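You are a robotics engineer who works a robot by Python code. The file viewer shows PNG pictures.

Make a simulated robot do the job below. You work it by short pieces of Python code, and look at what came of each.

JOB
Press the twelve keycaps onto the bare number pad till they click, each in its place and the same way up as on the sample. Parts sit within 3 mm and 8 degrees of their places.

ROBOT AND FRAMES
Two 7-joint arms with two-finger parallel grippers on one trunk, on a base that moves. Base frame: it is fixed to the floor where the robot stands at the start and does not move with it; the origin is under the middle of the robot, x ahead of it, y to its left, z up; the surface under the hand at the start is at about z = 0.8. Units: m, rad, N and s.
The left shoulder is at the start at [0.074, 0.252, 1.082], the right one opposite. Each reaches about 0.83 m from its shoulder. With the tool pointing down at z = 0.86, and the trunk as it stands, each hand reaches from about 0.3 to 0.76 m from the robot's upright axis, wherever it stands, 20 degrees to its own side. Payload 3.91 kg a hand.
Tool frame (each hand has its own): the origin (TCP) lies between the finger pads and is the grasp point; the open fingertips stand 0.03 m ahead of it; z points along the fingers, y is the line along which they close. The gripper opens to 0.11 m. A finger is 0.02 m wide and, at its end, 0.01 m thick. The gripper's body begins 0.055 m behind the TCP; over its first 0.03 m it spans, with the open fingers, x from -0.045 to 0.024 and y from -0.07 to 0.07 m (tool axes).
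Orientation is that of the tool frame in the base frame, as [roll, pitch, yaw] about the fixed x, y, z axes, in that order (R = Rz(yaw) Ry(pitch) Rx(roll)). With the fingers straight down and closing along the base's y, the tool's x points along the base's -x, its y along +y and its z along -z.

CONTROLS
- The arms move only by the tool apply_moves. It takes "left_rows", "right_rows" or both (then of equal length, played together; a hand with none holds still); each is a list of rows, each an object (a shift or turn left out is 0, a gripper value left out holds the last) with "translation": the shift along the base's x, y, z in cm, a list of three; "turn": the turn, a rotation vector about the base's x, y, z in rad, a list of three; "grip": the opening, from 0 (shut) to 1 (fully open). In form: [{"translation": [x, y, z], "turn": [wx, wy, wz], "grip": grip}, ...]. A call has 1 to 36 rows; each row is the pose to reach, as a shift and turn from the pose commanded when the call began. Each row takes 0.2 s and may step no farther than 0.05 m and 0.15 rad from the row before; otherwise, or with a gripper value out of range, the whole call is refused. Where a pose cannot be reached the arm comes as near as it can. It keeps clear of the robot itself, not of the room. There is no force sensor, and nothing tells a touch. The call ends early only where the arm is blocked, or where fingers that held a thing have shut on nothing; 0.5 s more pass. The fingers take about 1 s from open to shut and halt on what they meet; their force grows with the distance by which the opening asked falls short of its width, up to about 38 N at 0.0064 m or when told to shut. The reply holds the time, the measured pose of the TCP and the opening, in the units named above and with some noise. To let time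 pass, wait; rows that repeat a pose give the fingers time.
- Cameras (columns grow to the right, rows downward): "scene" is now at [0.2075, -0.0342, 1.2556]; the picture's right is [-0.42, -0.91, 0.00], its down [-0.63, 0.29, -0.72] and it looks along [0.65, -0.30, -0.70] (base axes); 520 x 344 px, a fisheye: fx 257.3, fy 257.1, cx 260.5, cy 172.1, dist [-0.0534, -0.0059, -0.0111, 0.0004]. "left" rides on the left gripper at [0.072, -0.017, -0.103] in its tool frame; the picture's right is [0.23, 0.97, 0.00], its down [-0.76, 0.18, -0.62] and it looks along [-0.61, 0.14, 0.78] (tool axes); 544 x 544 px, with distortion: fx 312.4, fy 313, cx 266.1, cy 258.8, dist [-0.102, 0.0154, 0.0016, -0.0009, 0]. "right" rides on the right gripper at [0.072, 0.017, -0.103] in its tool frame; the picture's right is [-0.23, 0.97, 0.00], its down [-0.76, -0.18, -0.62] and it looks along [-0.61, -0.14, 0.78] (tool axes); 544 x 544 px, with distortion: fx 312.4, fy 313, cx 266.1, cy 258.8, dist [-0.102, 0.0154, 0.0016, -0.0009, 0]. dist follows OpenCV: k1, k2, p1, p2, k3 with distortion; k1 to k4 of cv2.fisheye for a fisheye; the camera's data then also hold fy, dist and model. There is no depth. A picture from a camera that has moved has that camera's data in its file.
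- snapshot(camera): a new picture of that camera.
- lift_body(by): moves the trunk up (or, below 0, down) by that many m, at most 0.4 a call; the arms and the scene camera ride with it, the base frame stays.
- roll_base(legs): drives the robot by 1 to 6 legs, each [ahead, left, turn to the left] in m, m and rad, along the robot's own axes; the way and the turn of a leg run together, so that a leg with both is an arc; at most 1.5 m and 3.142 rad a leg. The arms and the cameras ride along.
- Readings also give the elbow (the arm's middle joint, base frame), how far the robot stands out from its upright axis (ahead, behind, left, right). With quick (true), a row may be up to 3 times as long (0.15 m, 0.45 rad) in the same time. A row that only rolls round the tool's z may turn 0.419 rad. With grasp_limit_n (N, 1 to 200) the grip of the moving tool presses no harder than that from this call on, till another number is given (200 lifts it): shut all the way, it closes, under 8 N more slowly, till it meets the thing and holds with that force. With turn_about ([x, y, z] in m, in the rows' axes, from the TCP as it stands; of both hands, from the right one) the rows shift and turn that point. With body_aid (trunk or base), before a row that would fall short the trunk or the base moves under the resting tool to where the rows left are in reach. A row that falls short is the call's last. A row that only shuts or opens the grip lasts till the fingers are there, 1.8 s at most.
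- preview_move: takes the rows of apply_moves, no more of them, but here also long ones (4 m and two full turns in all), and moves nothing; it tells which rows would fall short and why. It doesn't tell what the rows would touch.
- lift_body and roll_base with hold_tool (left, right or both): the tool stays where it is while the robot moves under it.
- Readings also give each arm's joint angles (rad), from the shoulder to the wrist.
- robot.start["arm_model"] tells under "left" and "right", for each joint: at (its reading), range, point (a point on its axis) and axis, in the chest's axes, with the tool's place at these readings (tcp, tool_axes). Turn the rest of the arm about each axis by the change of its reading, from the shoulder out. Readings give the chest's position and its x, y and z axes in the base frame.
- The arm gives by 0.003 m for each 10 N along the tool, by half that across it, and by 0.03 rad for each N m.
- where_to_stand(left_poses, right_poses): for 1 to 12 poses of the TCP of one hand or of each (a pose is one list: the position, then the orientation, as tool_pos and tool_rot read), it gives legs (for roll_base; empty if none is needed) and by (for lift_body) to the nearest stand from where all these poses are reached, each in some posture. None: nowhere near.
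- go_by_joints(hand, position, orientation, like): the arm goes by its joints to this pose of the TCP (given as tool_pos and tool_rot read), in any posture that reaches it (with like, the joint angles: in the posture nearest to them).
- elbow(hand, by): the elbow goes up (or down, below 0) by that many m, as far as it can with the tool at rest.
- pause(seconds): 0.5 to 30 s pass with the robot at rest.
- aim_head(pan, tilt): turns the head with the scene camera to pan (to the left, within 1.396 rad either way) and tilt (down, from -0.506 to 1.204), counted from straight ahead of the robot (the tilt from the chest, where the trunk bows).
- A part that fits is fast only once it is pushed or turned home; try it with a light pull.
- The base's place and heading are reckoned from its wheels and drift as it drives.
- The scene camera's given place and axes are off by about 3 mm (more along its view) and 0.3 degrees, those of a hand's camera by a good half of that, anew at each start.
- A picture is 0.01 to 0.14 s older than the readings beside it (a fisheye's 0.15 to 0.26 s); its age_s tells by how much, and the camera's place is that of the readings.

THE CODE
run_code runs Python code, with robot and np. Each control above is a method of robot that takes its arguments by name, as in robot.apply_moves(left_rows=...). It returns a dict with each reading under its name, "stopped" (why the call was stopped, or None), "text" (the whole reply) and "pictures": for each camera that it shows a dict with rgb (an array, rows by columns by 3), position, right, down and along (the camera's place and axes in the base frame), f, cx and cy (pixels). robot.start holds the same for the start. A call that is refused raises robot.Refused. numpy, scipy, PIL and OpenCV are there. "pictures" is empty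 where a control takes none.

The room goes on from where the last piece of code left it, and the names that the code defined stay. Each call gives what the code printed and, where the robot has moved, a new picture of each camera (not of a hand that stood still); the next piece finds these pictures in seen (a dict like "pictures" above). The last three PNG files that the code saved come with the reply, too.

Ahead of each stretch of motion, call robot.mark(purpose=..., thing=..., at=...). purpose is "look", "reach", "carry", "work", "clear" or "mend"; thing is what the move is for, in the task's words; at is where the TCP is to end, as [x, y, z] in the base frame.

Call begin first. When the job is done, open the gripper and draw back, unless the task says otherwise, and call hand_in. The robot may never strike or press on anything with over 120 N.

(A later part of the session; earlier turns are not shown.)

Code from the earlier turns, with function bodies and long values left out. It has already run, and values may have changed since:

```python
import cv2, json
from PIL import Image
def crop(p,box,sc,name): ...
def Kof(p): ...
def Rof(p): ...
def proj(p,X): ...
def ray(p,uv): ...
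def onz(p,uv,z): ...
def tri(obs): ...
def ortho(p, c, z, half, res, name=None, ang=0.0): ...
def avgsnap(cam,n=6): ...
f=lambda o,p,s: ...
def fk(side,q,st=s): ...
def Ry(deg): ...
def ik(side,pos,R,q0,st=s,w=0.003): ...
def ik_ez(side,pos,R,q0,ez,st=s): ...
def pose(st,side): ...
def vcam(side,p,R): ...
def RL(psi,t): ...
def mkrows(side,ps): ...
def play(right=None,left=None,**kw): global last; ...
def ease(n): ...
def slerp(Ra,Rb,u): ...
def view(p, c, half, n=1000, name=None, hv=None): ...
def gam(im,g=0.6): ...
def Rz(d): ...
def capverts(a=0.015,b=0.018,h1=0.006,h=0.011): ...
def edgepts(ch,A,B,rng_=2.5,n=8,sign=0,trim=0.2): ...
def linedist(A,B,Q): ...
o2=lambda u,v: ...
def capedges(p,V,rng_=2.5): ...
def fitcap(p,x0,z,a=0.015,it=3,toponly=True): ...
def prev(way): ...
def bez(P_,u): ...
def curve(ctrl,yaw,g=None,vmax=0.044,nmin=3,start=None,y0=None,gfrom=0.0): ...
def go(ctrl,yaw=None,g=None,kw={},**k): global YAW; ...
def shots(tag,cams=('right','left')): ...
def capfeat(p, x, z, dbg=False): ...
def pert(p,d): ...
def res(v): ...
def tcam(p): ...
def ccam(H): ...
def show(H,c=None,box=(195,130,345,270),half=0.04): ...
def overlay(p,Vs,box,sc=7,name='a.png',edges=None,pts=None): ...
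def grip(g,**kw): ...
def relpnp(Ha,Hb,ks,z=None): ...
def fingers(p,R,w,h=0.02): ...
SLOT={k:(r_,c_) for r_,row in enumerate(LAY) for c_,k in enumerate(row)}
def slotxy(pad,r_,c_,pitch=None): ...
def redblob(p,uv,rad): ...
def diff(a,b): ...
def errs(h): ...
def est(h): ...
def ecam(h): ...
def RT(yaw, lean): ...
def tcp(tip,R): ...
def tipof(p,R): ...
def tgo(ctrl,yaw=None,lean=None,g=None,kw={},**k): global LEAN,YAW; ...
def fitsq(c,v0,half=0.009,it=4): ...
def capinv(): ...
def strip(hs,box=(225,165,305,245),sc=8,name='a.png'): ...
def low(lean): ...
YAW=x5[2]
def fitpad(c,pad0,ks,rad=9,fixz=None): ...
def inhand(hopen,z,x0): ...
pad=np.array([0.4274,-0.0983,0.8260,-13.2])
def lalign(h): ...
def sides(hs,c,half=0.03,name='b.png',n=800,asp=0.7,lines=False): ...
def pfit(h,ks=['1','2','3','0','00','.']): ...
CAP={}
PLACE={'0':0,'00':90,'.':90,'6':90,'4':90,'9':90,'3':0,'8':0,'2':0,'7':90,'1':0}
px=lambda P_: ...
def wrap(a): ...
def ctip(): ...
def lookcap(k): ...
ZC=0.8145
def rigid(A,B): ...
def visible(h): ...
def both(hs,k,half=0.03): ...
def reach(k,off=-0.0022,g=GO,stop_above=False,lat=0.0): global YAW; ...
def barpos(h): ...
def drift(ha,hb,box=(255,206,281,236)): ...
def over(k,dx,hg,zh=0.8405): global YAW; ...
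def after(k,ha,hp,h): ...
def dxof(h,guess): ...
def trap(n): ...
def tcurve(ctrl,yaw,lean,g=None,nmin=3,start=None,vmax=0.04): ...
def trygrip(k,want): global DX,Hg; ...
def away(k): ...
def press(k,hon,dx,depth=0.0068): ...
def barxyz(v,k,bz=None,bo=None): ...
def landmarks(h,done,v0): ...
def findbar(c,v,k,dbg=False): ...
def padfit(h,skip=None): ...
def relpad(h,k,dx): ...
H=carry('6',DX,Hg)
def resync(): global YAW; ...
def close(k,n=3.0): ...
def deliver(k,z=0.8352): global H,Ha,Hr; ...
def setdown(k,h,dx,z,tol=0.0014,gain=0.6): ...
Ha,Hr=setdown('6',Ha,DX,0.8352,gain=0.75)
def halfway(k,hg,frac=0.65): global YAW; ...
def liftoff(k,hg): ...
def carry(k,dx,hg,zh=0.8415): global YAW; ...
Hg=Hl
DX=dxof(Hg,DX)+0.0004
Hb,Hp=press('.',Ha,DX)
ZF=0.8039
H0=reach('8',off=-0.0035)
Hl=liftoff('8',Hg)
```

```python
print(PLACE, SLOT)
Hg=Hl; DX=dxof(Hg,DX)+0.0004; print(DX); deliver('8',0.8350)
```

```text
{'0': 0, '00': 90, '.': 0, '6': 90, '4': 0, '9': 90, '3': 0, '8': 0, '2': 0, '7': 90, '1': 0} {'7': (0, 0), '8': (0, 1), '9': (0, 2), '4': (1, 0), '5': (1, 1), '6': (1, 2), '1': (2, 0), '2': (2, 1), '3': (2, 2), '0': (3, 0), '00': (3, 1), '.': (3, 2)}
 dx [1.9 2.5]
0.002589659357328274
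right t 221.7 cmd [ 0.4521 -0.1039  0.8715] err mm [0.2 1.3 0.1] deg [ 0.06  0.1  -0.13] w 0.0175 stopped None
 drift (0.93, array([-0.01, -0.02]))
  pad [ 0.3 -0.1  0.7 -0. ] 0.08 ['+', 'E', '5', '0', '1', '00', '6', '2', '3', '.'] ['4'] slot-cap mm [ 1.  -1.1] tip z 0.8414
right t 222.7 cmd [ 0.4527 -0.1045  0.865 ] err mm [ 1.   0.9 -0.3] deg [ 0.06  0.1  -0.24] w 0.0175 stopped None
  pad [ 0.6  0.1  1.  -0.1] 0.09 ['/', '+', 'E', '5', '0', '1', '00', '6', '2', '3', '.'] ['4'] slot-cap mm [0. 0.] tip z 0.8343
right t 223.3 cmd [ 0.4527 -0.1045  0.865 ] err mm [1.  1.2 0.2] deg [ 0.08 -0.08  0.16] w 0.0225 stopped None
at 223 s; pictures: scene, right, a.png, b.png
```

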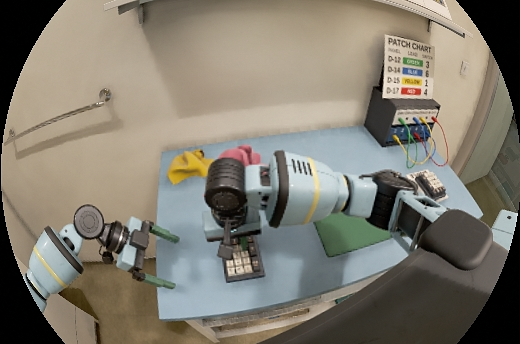

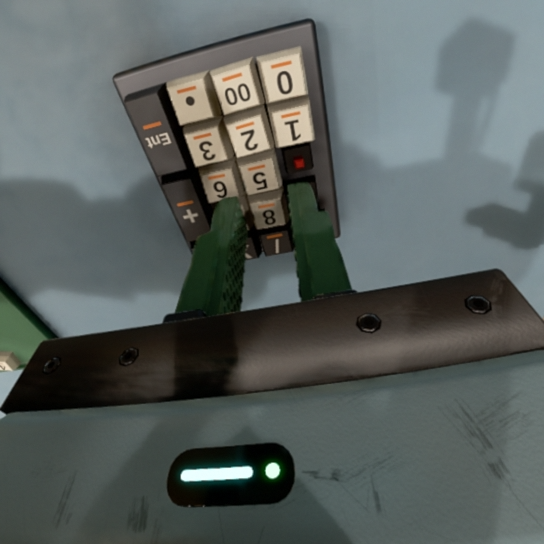

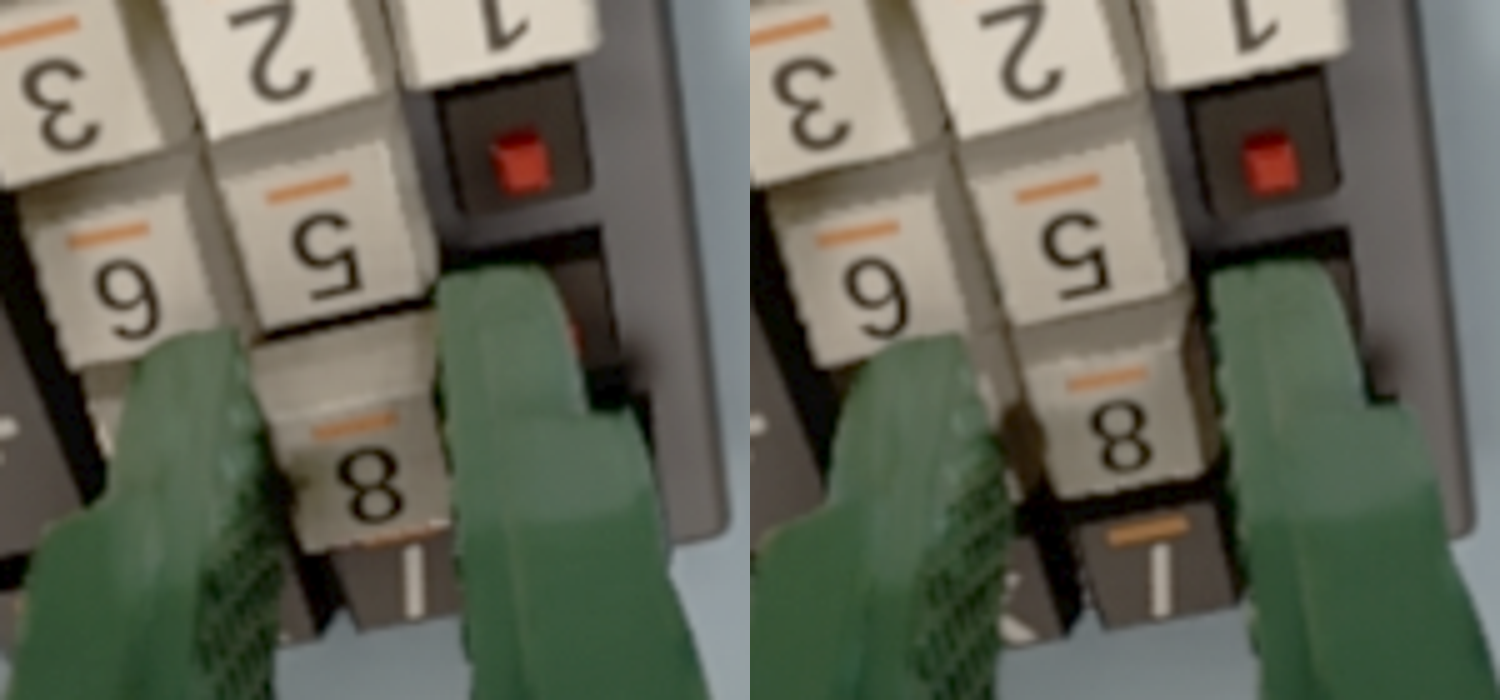

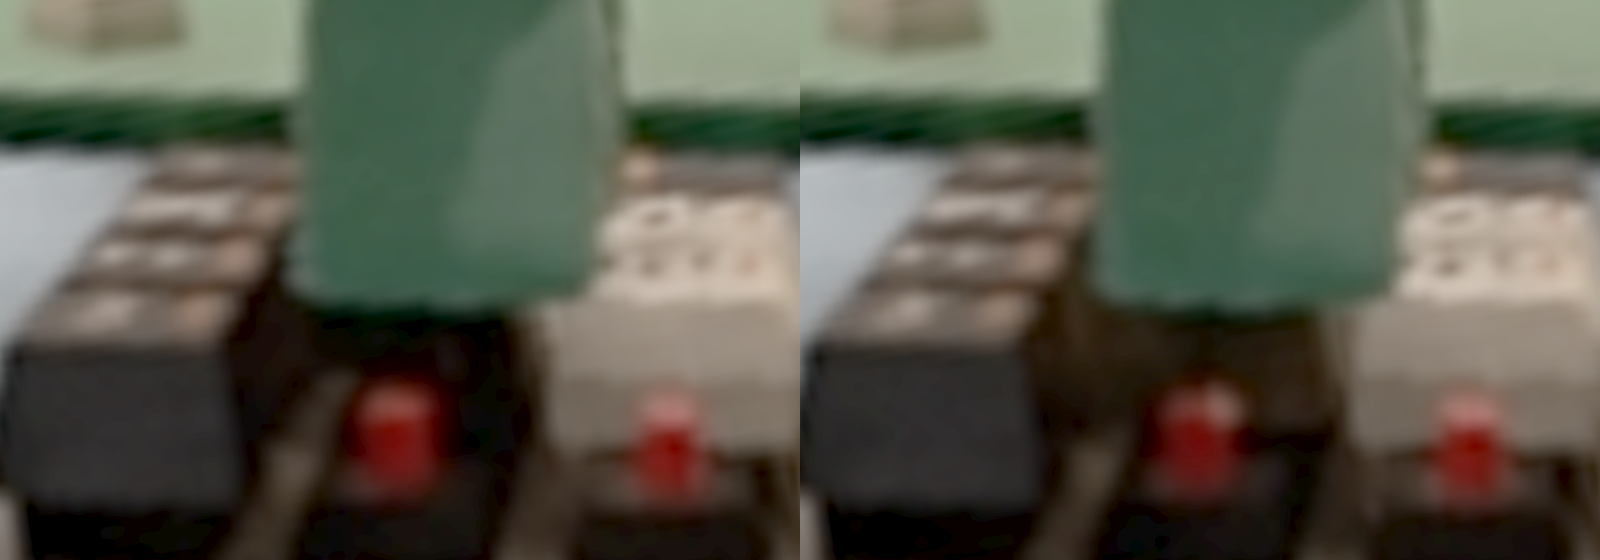

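```python
Hb,Hp=press('8',Ha,DX)
print(CAP['4'],CAP['7'])
H0=reach('4',off=-0.0055,g=0.0235/0.11,stop_above=True,lat=-0.0005)
after('8',Hb,Hp,H0)
```

```text
right t 225.1 cmd [ 0.4556 -0.104   0.87  ] err mm [-0.5 -0.1 -0.3] deg [0.1  0.04 0.16] w 0.0 stopped None
  pad [ 0.4 -0.   0.8  0. ] 0.08 ['N', '-', '+', 'E', '5', '0', '1', '00', '9', '6', '2', '3', '.'] ['4'] slot-cap mm [-0.2 -0.7] tip z 0.8398
 aim shift [0.3 1.2 0. ]
right t 226.1 cmd [ 0.4556 -0.1036  0.8562] err mm [0.4 0.2 7.2] deg [ 0.29 -0.18  0.16] w 0.0 stopped None
  pad [ 0.1 -0.5  0.4 -0. ] 0.08 ['N', '-', '+', 'E', '5', '0', '1', '00', '9', '6', '2', '3', '.'] ['4'] slot-cap mm [-0.8 -1.7] tip z 0.8331
[  0.5001  -0.4098 -26.5729] [   0.462    -0.4061 -151.7458]
right t 229.7 cmd [ 0.4949 -0.4078  0.856 ] err mm [-1.1  0.3  0.2] deg [ 0.24 -0.12 -0.16] w 0.024 stopped None
err [-0.72  0.06  0.12  0.24 -0.18 -0.16] cap [  0.4996  -0.4095 -27.274    0.0152] 0.29 vs map [-0.5  0.3] cap-tip (ahead,left,floor) mm [  5.6   0.7 -22.2] q [1.264, 1.031, -1.033, 1.593, 1.241, -1.504, 0.946]
at 230 s; pictures: scene, right, c.png, b.png
```

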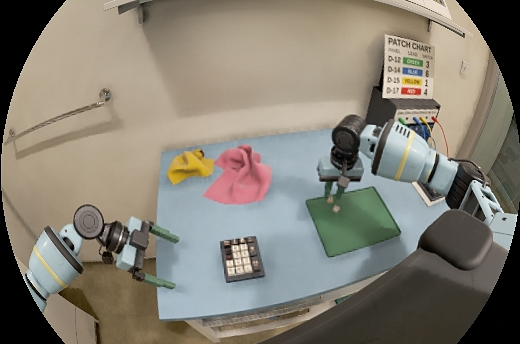

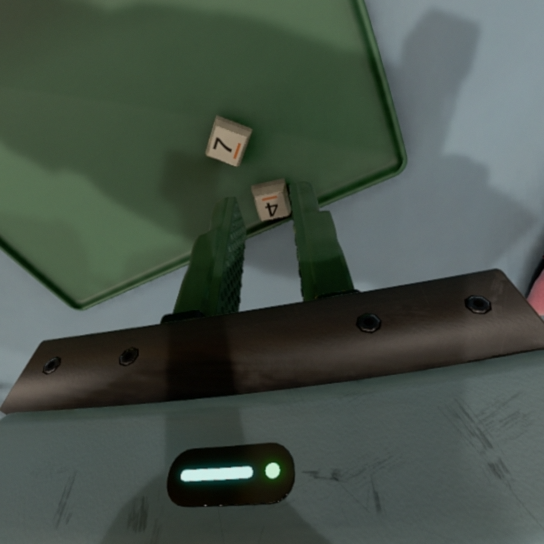

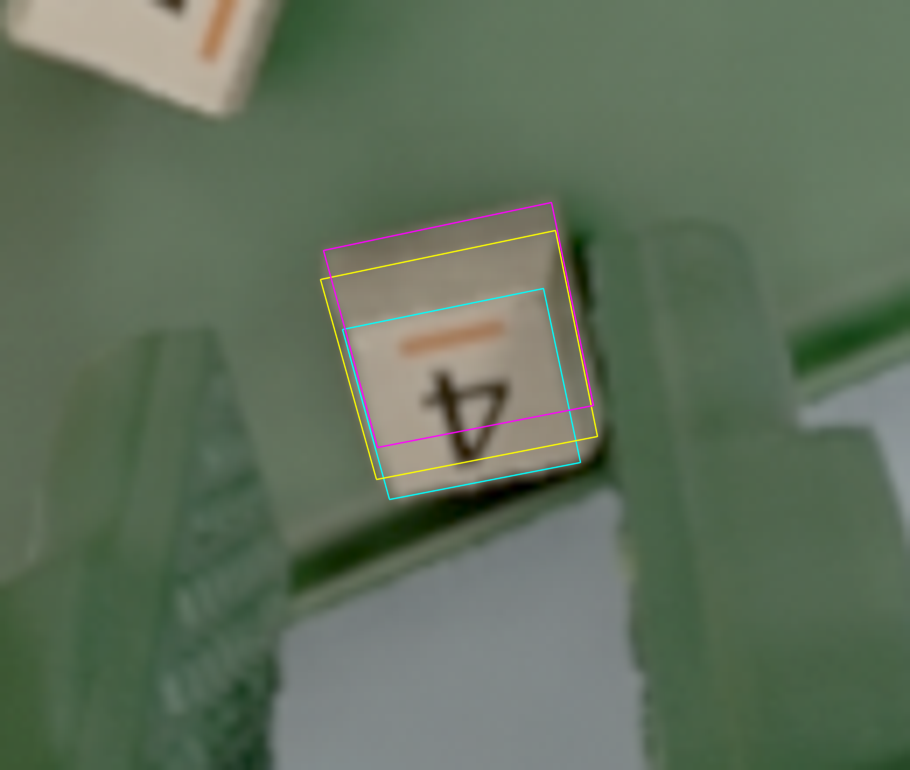

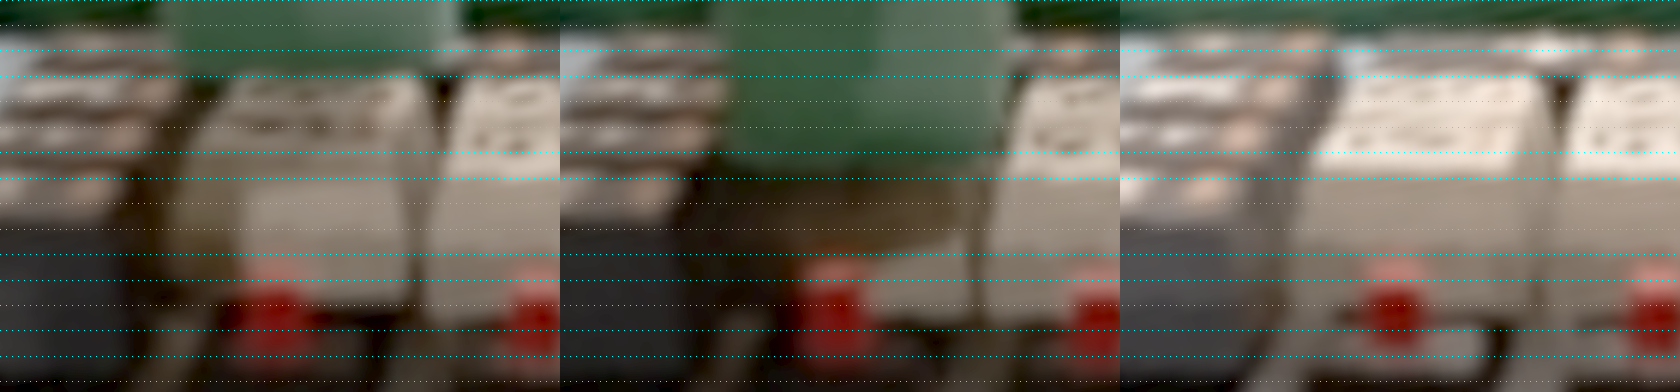

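```python
c=ecam(H0); cc=H0['x'][:2]; rs=0.0001; half=0.04; n=int(round(2*half/rs))
ims=[]
for z in (0.804,0.812):
    im=gam(ortho(c,cc,z,half,rs)).copy()
    p_,R_=est(H0)
    for F in fingers(p_,R_,0.024): cv2.polylines(im,[px(F)],True,(255,255,0),1,cv2.LINE_AA)
    V=capverts()@Rz(H0['x'][2]).T+[cc[0],cc[1],ZC]
    cv2.polylines(im,[px(V[8:12])],True,(255,0,255),1,cv2.LINE_AA)
    ims.append(im)
Image.fromarray(np.hstack(ims)).save('a.png')
print(c['position'])
```

```text
[ 0.4358 -0.3605  0.9596]
at 230 s; pictures: a.png
```

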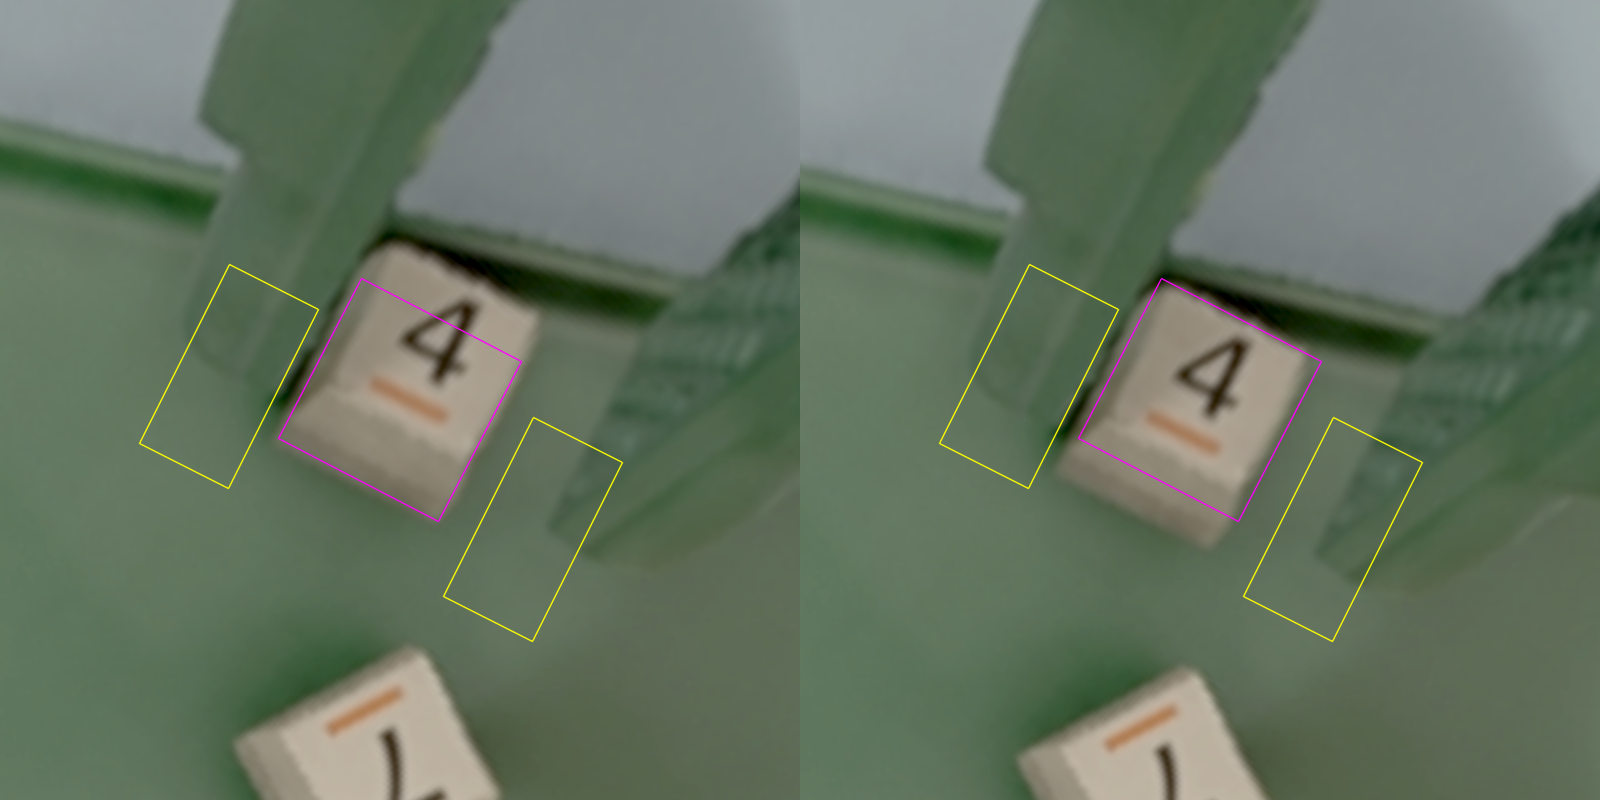

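```python
t=ctip(); tg=np.r_[t[:2],ZF]+Rz(YAW)@[0.0012,0.0003,0]
robot.mark(purpose='reach',thing='keycap 4',at=[float(v) for v in tg+[0,0,0.03]])
r=tgo([np.r_[tg[:2],0.816],tg],yaw=-27.0,nmin=4); print(YAW)
H0=lookcap('4'); trygrip('4',0.0042)
```

```text
right t 230.9 cmd [ 0.4961 -0.4081  0.8339] err mm [-0.  -0.1  1.1] deg [ 0.13 -0.2   0.32] w 0.024 stopped None
-27.0
err [-0.27 -0.47  0.35  0.14 -0.18  0.29] cap [  0.4999  -0.4102 -26.8914   0.015 ] 0.43 vs map [-0.2 -0.4] cap-tip (ahead,left,floor) mm [ 4.3  0.3 -0.3] q [1.234, 1.011, -1.042, 1.555, 1.216, -1.464, 0.932]
right t 231.9 cmd [ 0.4961 -0.4081  0.8339] err mm [ 0.1 -0.   0.8] deg [ 0.13 -0.2   0.32] w 0.0176 stopped None
[-0.13 -0.03  0.11  0.17 -0.18  0.31]
 dx [3.5 4.1]
at 232 s; pictures: scene, right, c.png, a.png
```

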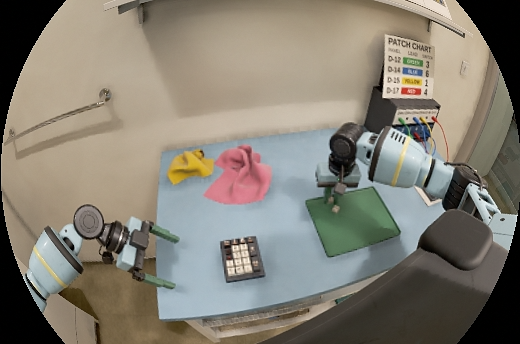

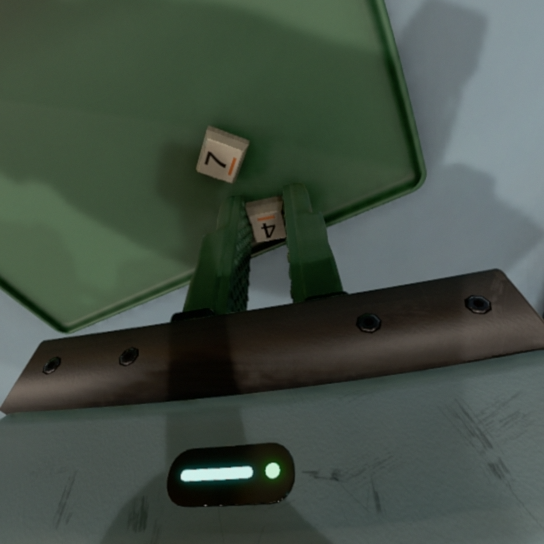

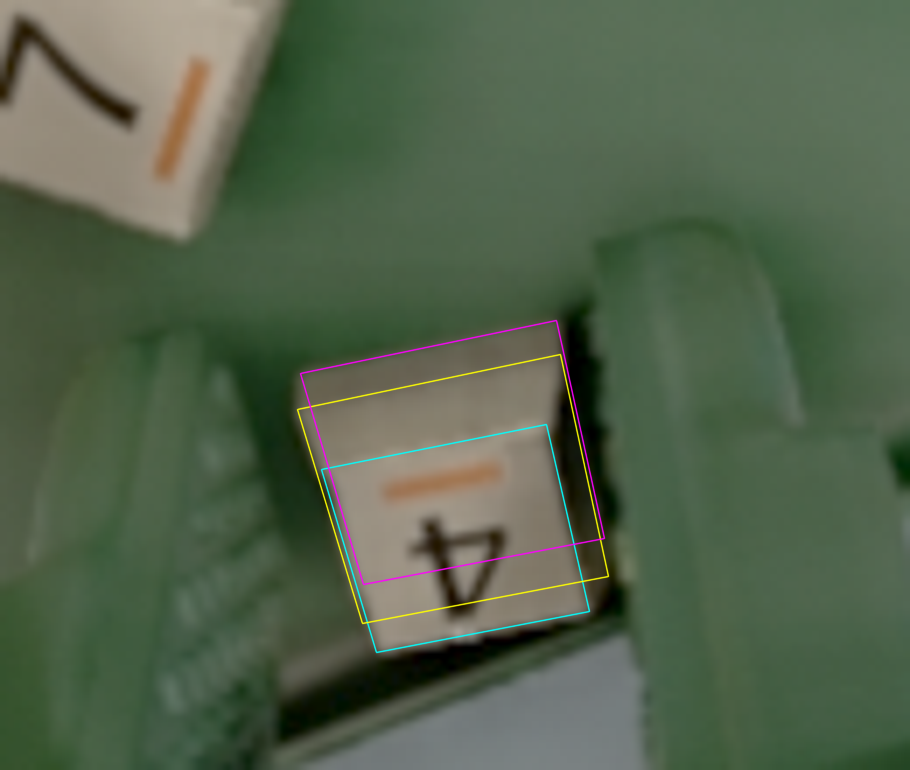

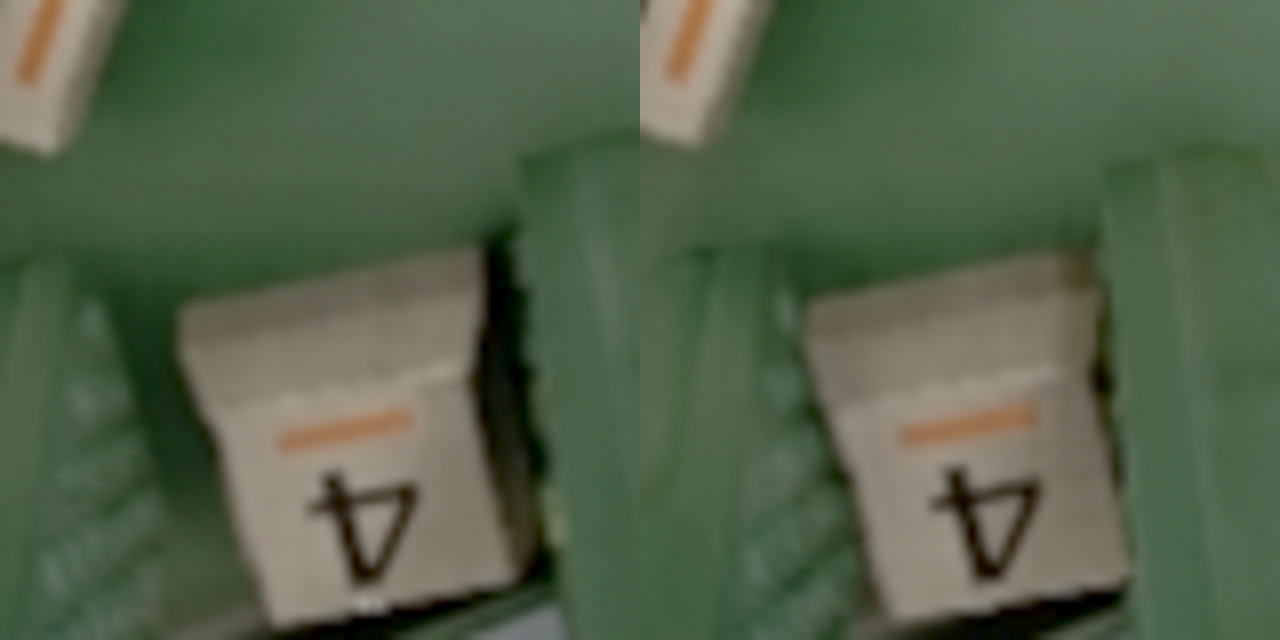

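```python
Hl=liftoff('4',Hg)
if Hl['drift'][0]>0.85 and np.abs(Hl['drift'][1]).max()<1.1:
    Hg=Hl; DX=dxof(Hg,DX)+0.0004; print(DX); deliver('4',0.8350)
else: strip([Hg,Hl],sc=8)
```

```text
right t 232.9 cmd [ 0.4961 -0.4081  0.8379] err mm [ 0.1  0.6 -0.9] deg [ 0.08 -0.17  0.15] w 0.0176 stopped None
 drift (1.0, array([0.1 , 0.02]))
 dx [3.4 4.5]
0.004382861028964647
right t 236.8 cmd [ 0.4362 -0.0807  0.8715] err mm [-0.1 -0.1  0.3] deg [-0.16 -0.02 -0.3 ] w 0.0175 stopped None
 drift (0.92, array([ 0.33, -5.64]))
  pad [ 0.2 -0.5  0.8 -0. ] 0.1 ['+', 'E', '0', '1', '00', '6', '2', '3', '.'] [] slot-cap mm [ 1.3 -0.8] tip z 0.841
at 237 s; pictures: scene, right, a.png, b.png, c.png
```

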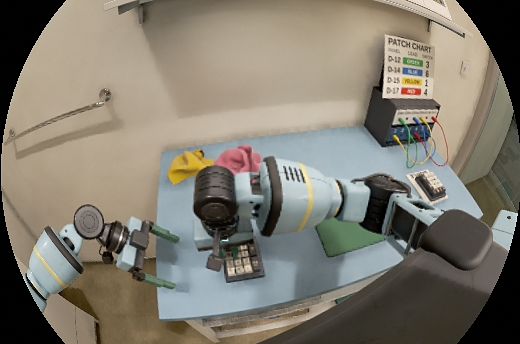

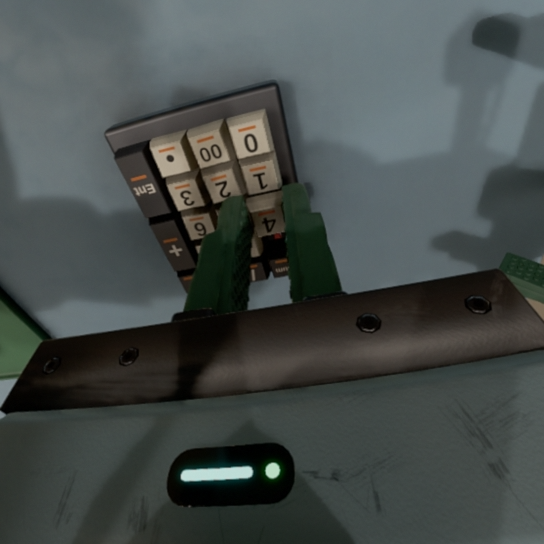

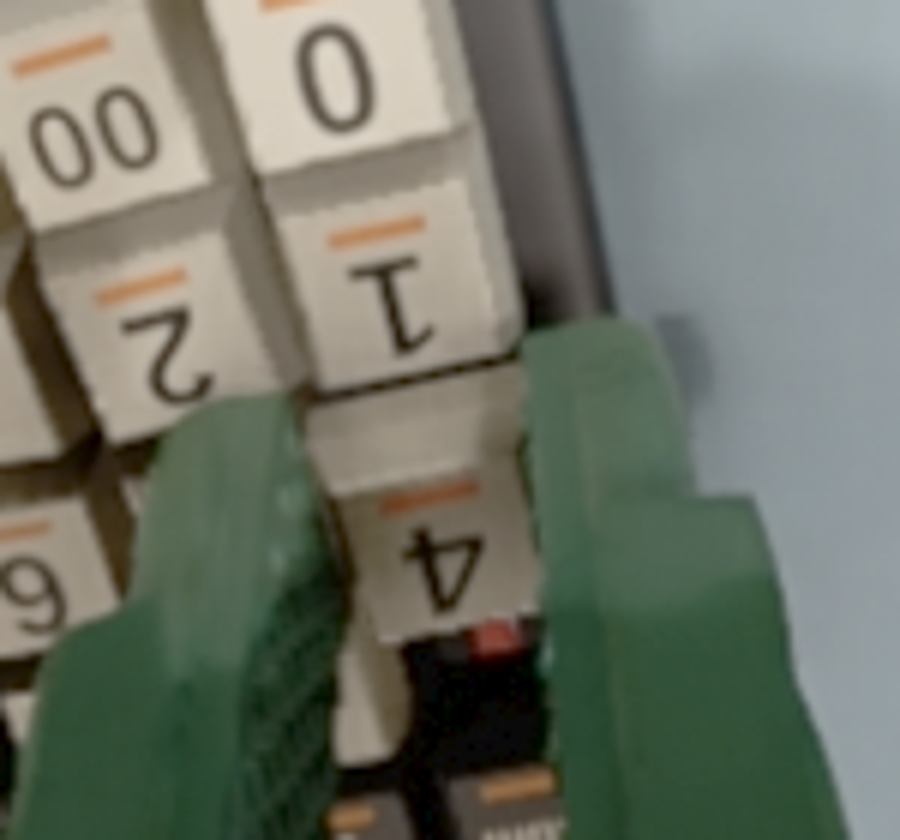

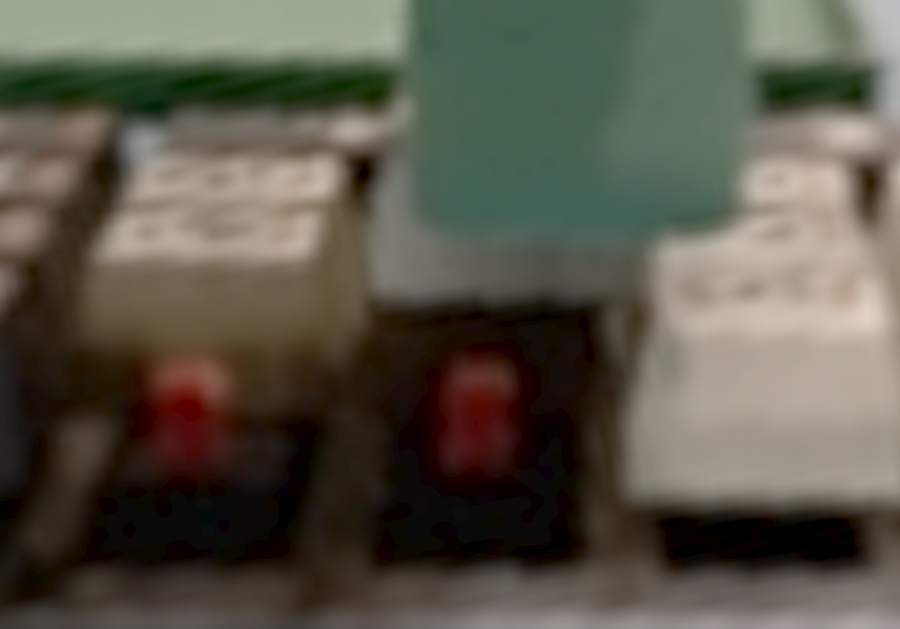

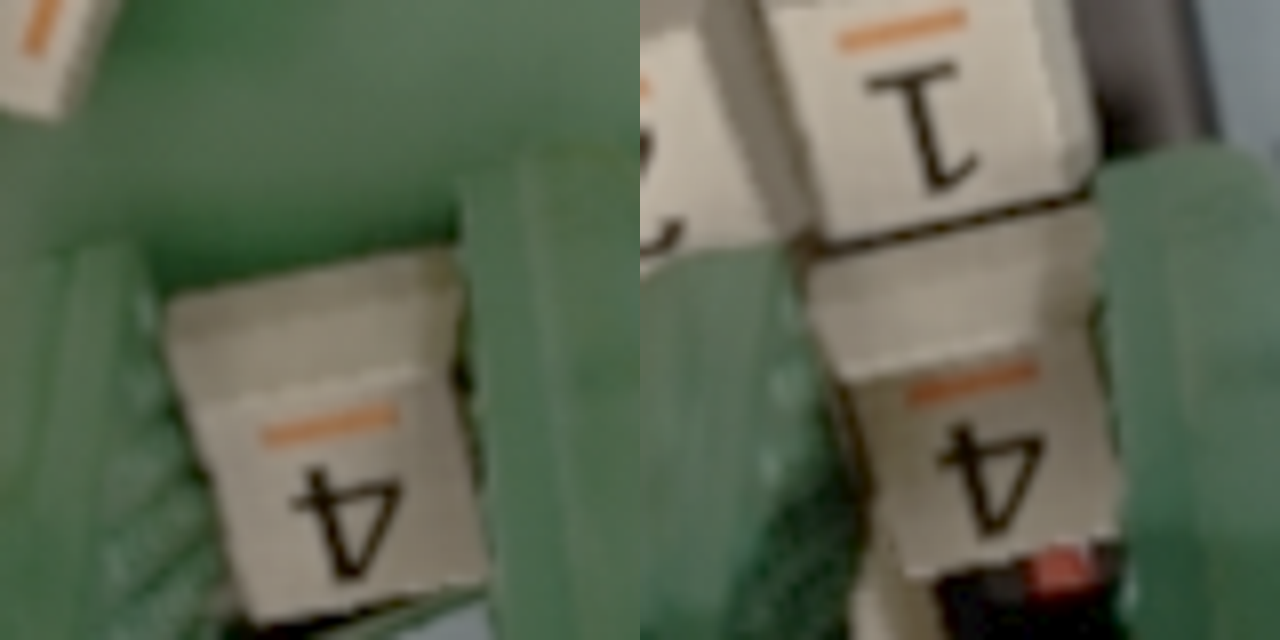

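```python
DX=0.0039; H['dd']=relpad(H,'4',DX)
Ha,Hr=setdown('4',H,DX,0.8352,gain=0.7); both([h for h in (Ha,Hr) if h],'4')
```

```text
pad [ 0.2 -0.5  0.8 -0. ] 0.1 ['+', 'E', '0', '1', '00', '6', '2', '3', '.'] [] slot-cap mm [ 1.7 -0.9] tip z 0.841
right t 237.7 cmd [ 0.4374 -0.0813  0.8652] err mm [-0.2  0.1 -2.2] deg [-0.05 -0.05 -0.3 ] w 0.0175 stopped None
  pad [ 0.2 -0.1 -1.  -0. ] 0.1 ['N', '+', 'E', '0', '1', '00', '6', '2', '3', '.'] [] slot-cap mm [ 0.  -0.2] tip z 0.8335
right t 238.9 cmd [ 0.4374 -0.0813  0.8652] err mm [-0.1  0.2 -2.4] deg [-0.05 -0.05  0.27] w 0.0233 stopped None
at 239 s; pictures: scene, right, a.png, b.png
```

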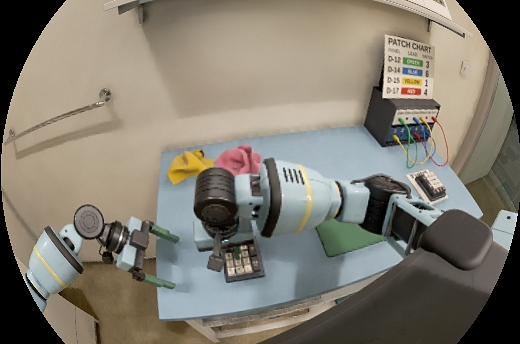

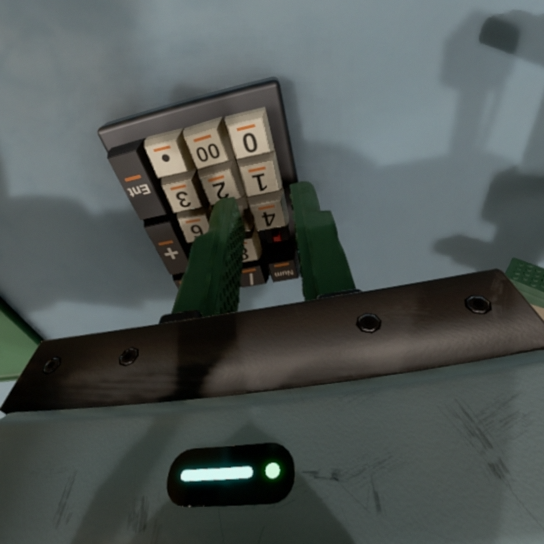

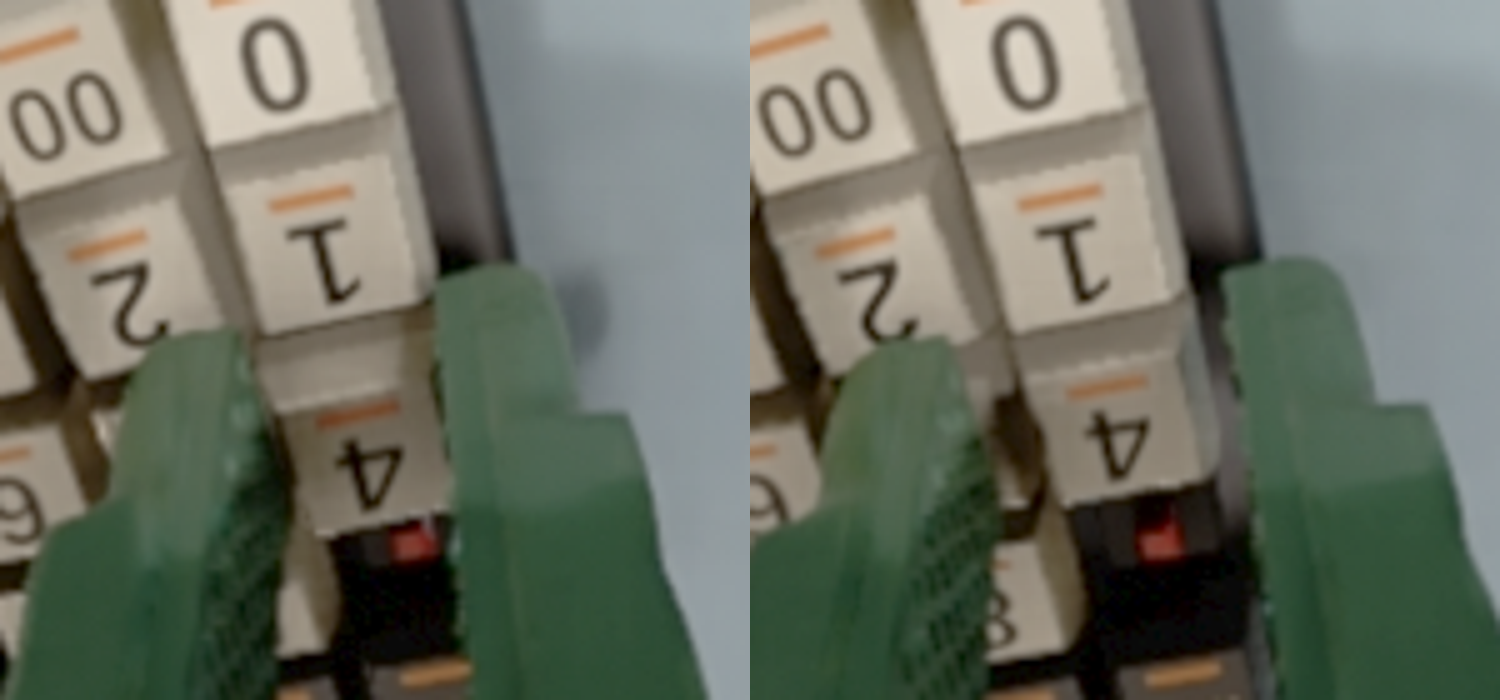

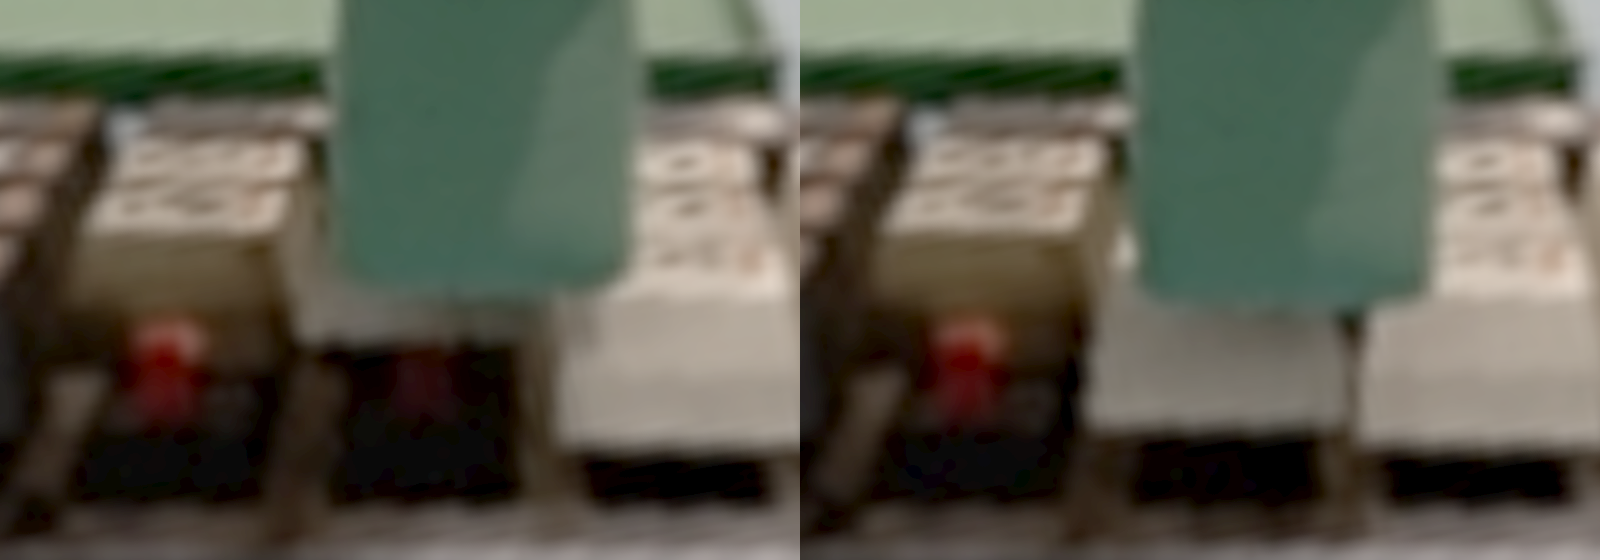

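```python
Hb,Hp=press('4',Ha,DX)
H0=reach('7',off=-0.0032); trygrip('7',0.0025)
after('4',Hb,Hp,H0)
```

```text
right t 240.7 cmd [ 0.4427 -0.0814  0.87  ] err mm [-0.7  1.1  1.3] deg [-0.16 -0.02  0.16] w 0.0001 stopped None
  pad [ 0.1 -0.   0.2 -0. ] 0.08 ['X', '-', '+', 'E', '5', '0', '1', '00', '9', '6', '2', '3', '.'] [] slot-cap mm [-1.  -1.5] tip z 0.8409
 aim shift [1.4 0.9 0. ]
right t 241.7 cmd [ 0.443  -0.0819  0.8562] err mm [-0.3  1.7  6.1] deg [ 0.01 -0.36  0.27] w 0.0001 stopped None
  pad [ 0.6 -0.4 -0.2 -0. ] 0.08 ['X', '-', '+', 'E', '5', '0', '1', '00', '9', '6', '2', '3', '.'] [] slot-cap mm [-0.8 -1.6] tip z 0.8326
right t 246.1 cmd [ 0.4605 -0.4033  0.8339] err mm [ 1.8 -0.9  0.7] deg [-0.02  0.03 -0.17] w 0.0267 stopped None
err [ 0.51 -0.71  0.09 -0.02  0.06 -0.17] cap [   0.463    -0.4058 -151.9204    0.0146] 0.36 vs map [0.9 0.3] cap-tip (ahead,left,floor) mm [ 2.5  0.9 -0.1] q [1.114, 1.077, -0.956, 1.707, 1.194, -1.477, 1.611]
right t 247.7 cmd [ 0.4605 -0.4033  0.8339] err mm [ 1.7 -0.7  0.9] deg [-0.02  0.03 -0.17] w 0.0177 stopped None
[ 0.42 -0.37  0.24 -0.01  0.04 -0.17]
 dx [2.  2.5]
at 248 s; pictures: scene, right, c.png, a.png, b.png
```

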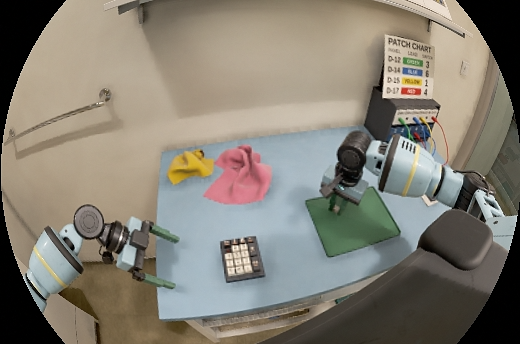

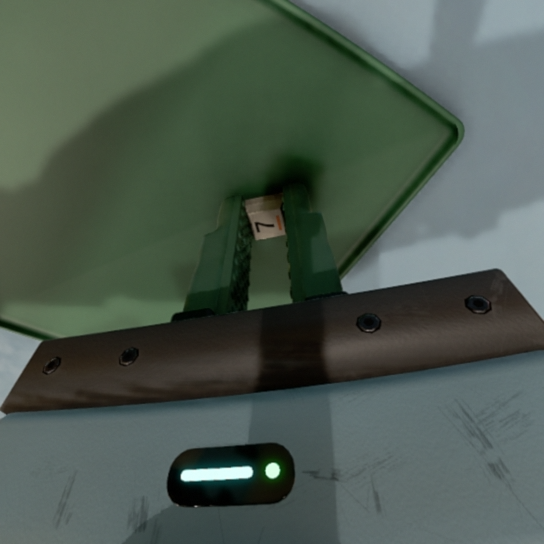

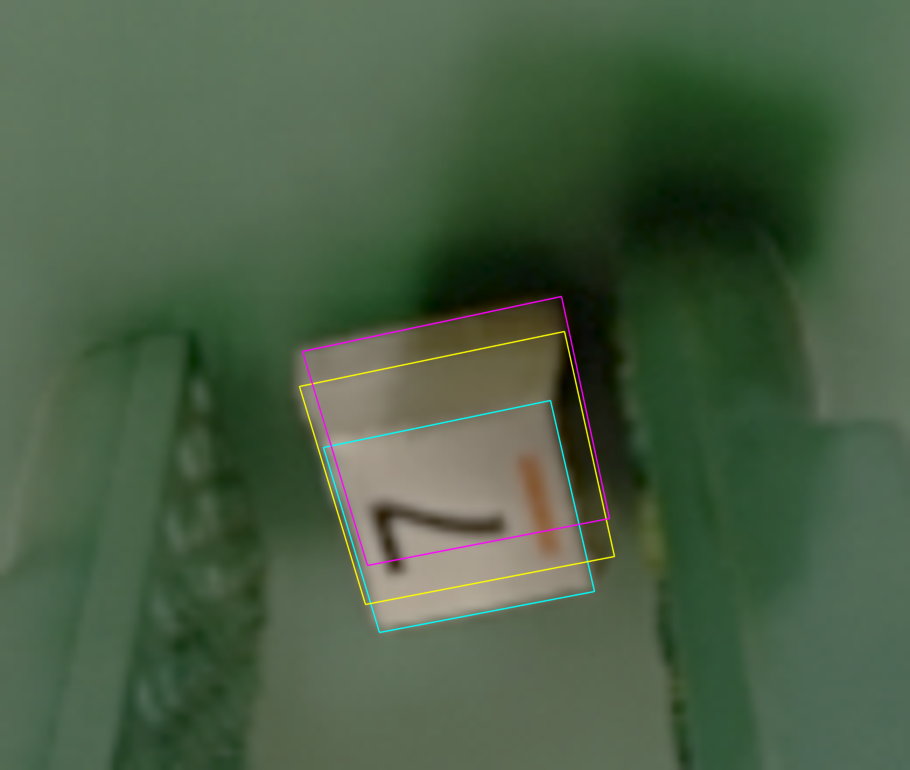

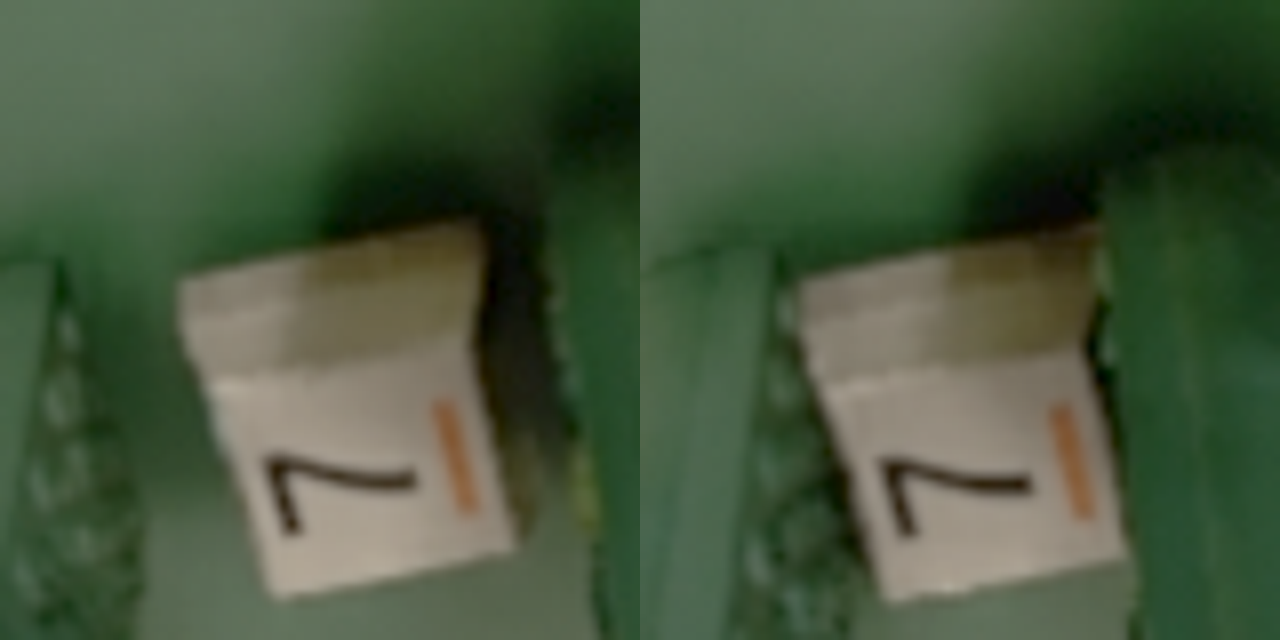

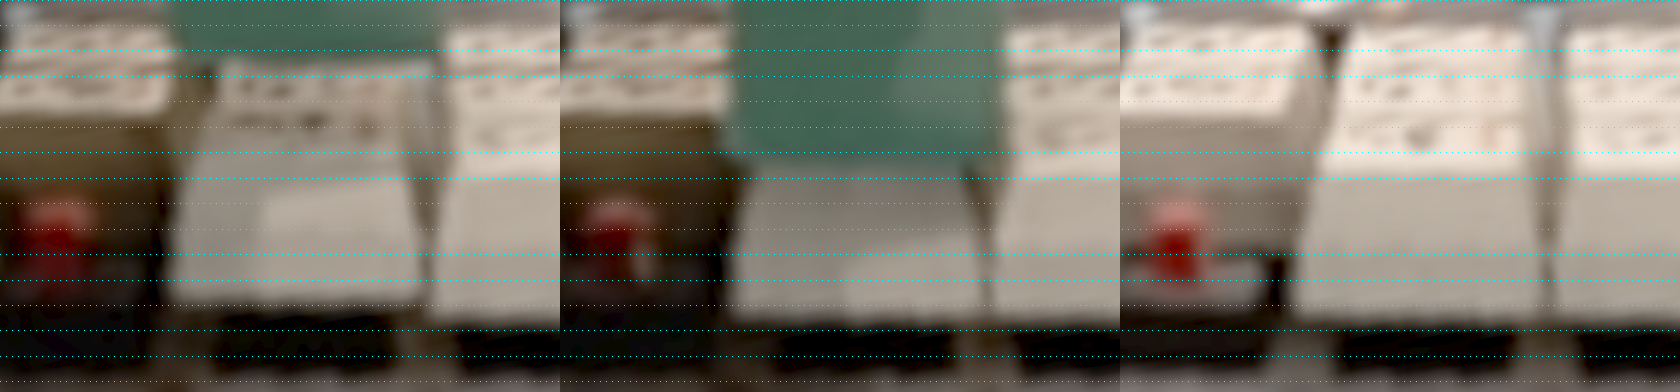

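```python
Hl=liftoff('7',Hg)
if Hl['drift'][0]>0.85 and np.abs(Hl['drift'][1]).max()<1.1:
    Hg=Hl; DX=dxof(Hg,DX)+0.0003; print(DX); deliver('7',0.8352)
else: strip([Hg,Hl],sc=8)
```

```text
right t 248.7 cmd [ 0.4605 -0.4033  0.8379] err mm [0.3 0.2 0.8] deg [-0.02  0.03 -0.17] w 0.0175 stopped None
 drift (1.0, array([ 0.  , -0.01]))
 dx [1.9 2.5]
0.0025050137718867953
right t 253.5 cmd [ 0.4599 -0.0897  0.8715] err mm [ 0.6  1.4 -0.9] deg [-0.12  0.   -0.05] w 0.0175 stopped None
 drift (0.92, array([-0.71, -0.25]))
  pad [ 1.  -0.6  0.2  0. ] 0.07 ['/', 'X', '-', '+', 'E', '5', '0', '1', '00', '9', '6', '2', '3', '.', '8', '4'] [] slot-cap mm [-0.2 -0.6] tip z 0.8411
right t 254.4 cmd [ 0.4598 -0.0901  0.8652] err mm [-0.9  1.5  0.7] deg [-0.05  0.05 -0.28] w 0.0175 stopped None
  pad [ 0.7 -0.6  0.5 -0. ] 0.07 ['/', 'X', '-', '+', 'E', '5', '0', '1', '00', '9', '6', '2', '3', '.', '8', '4'] [] slot-cap mm [ 0.4 -0.6] tip z 0.8354
right t 255.5 cmd [ 0.4598 -0.0901  0.8652] err mm [-1.   1.4  0.6] deg [-0.05  0.05 -0.28] w 0.0213 stopped None
at 256 s; pictures: scene, right, a.png, b.png
```

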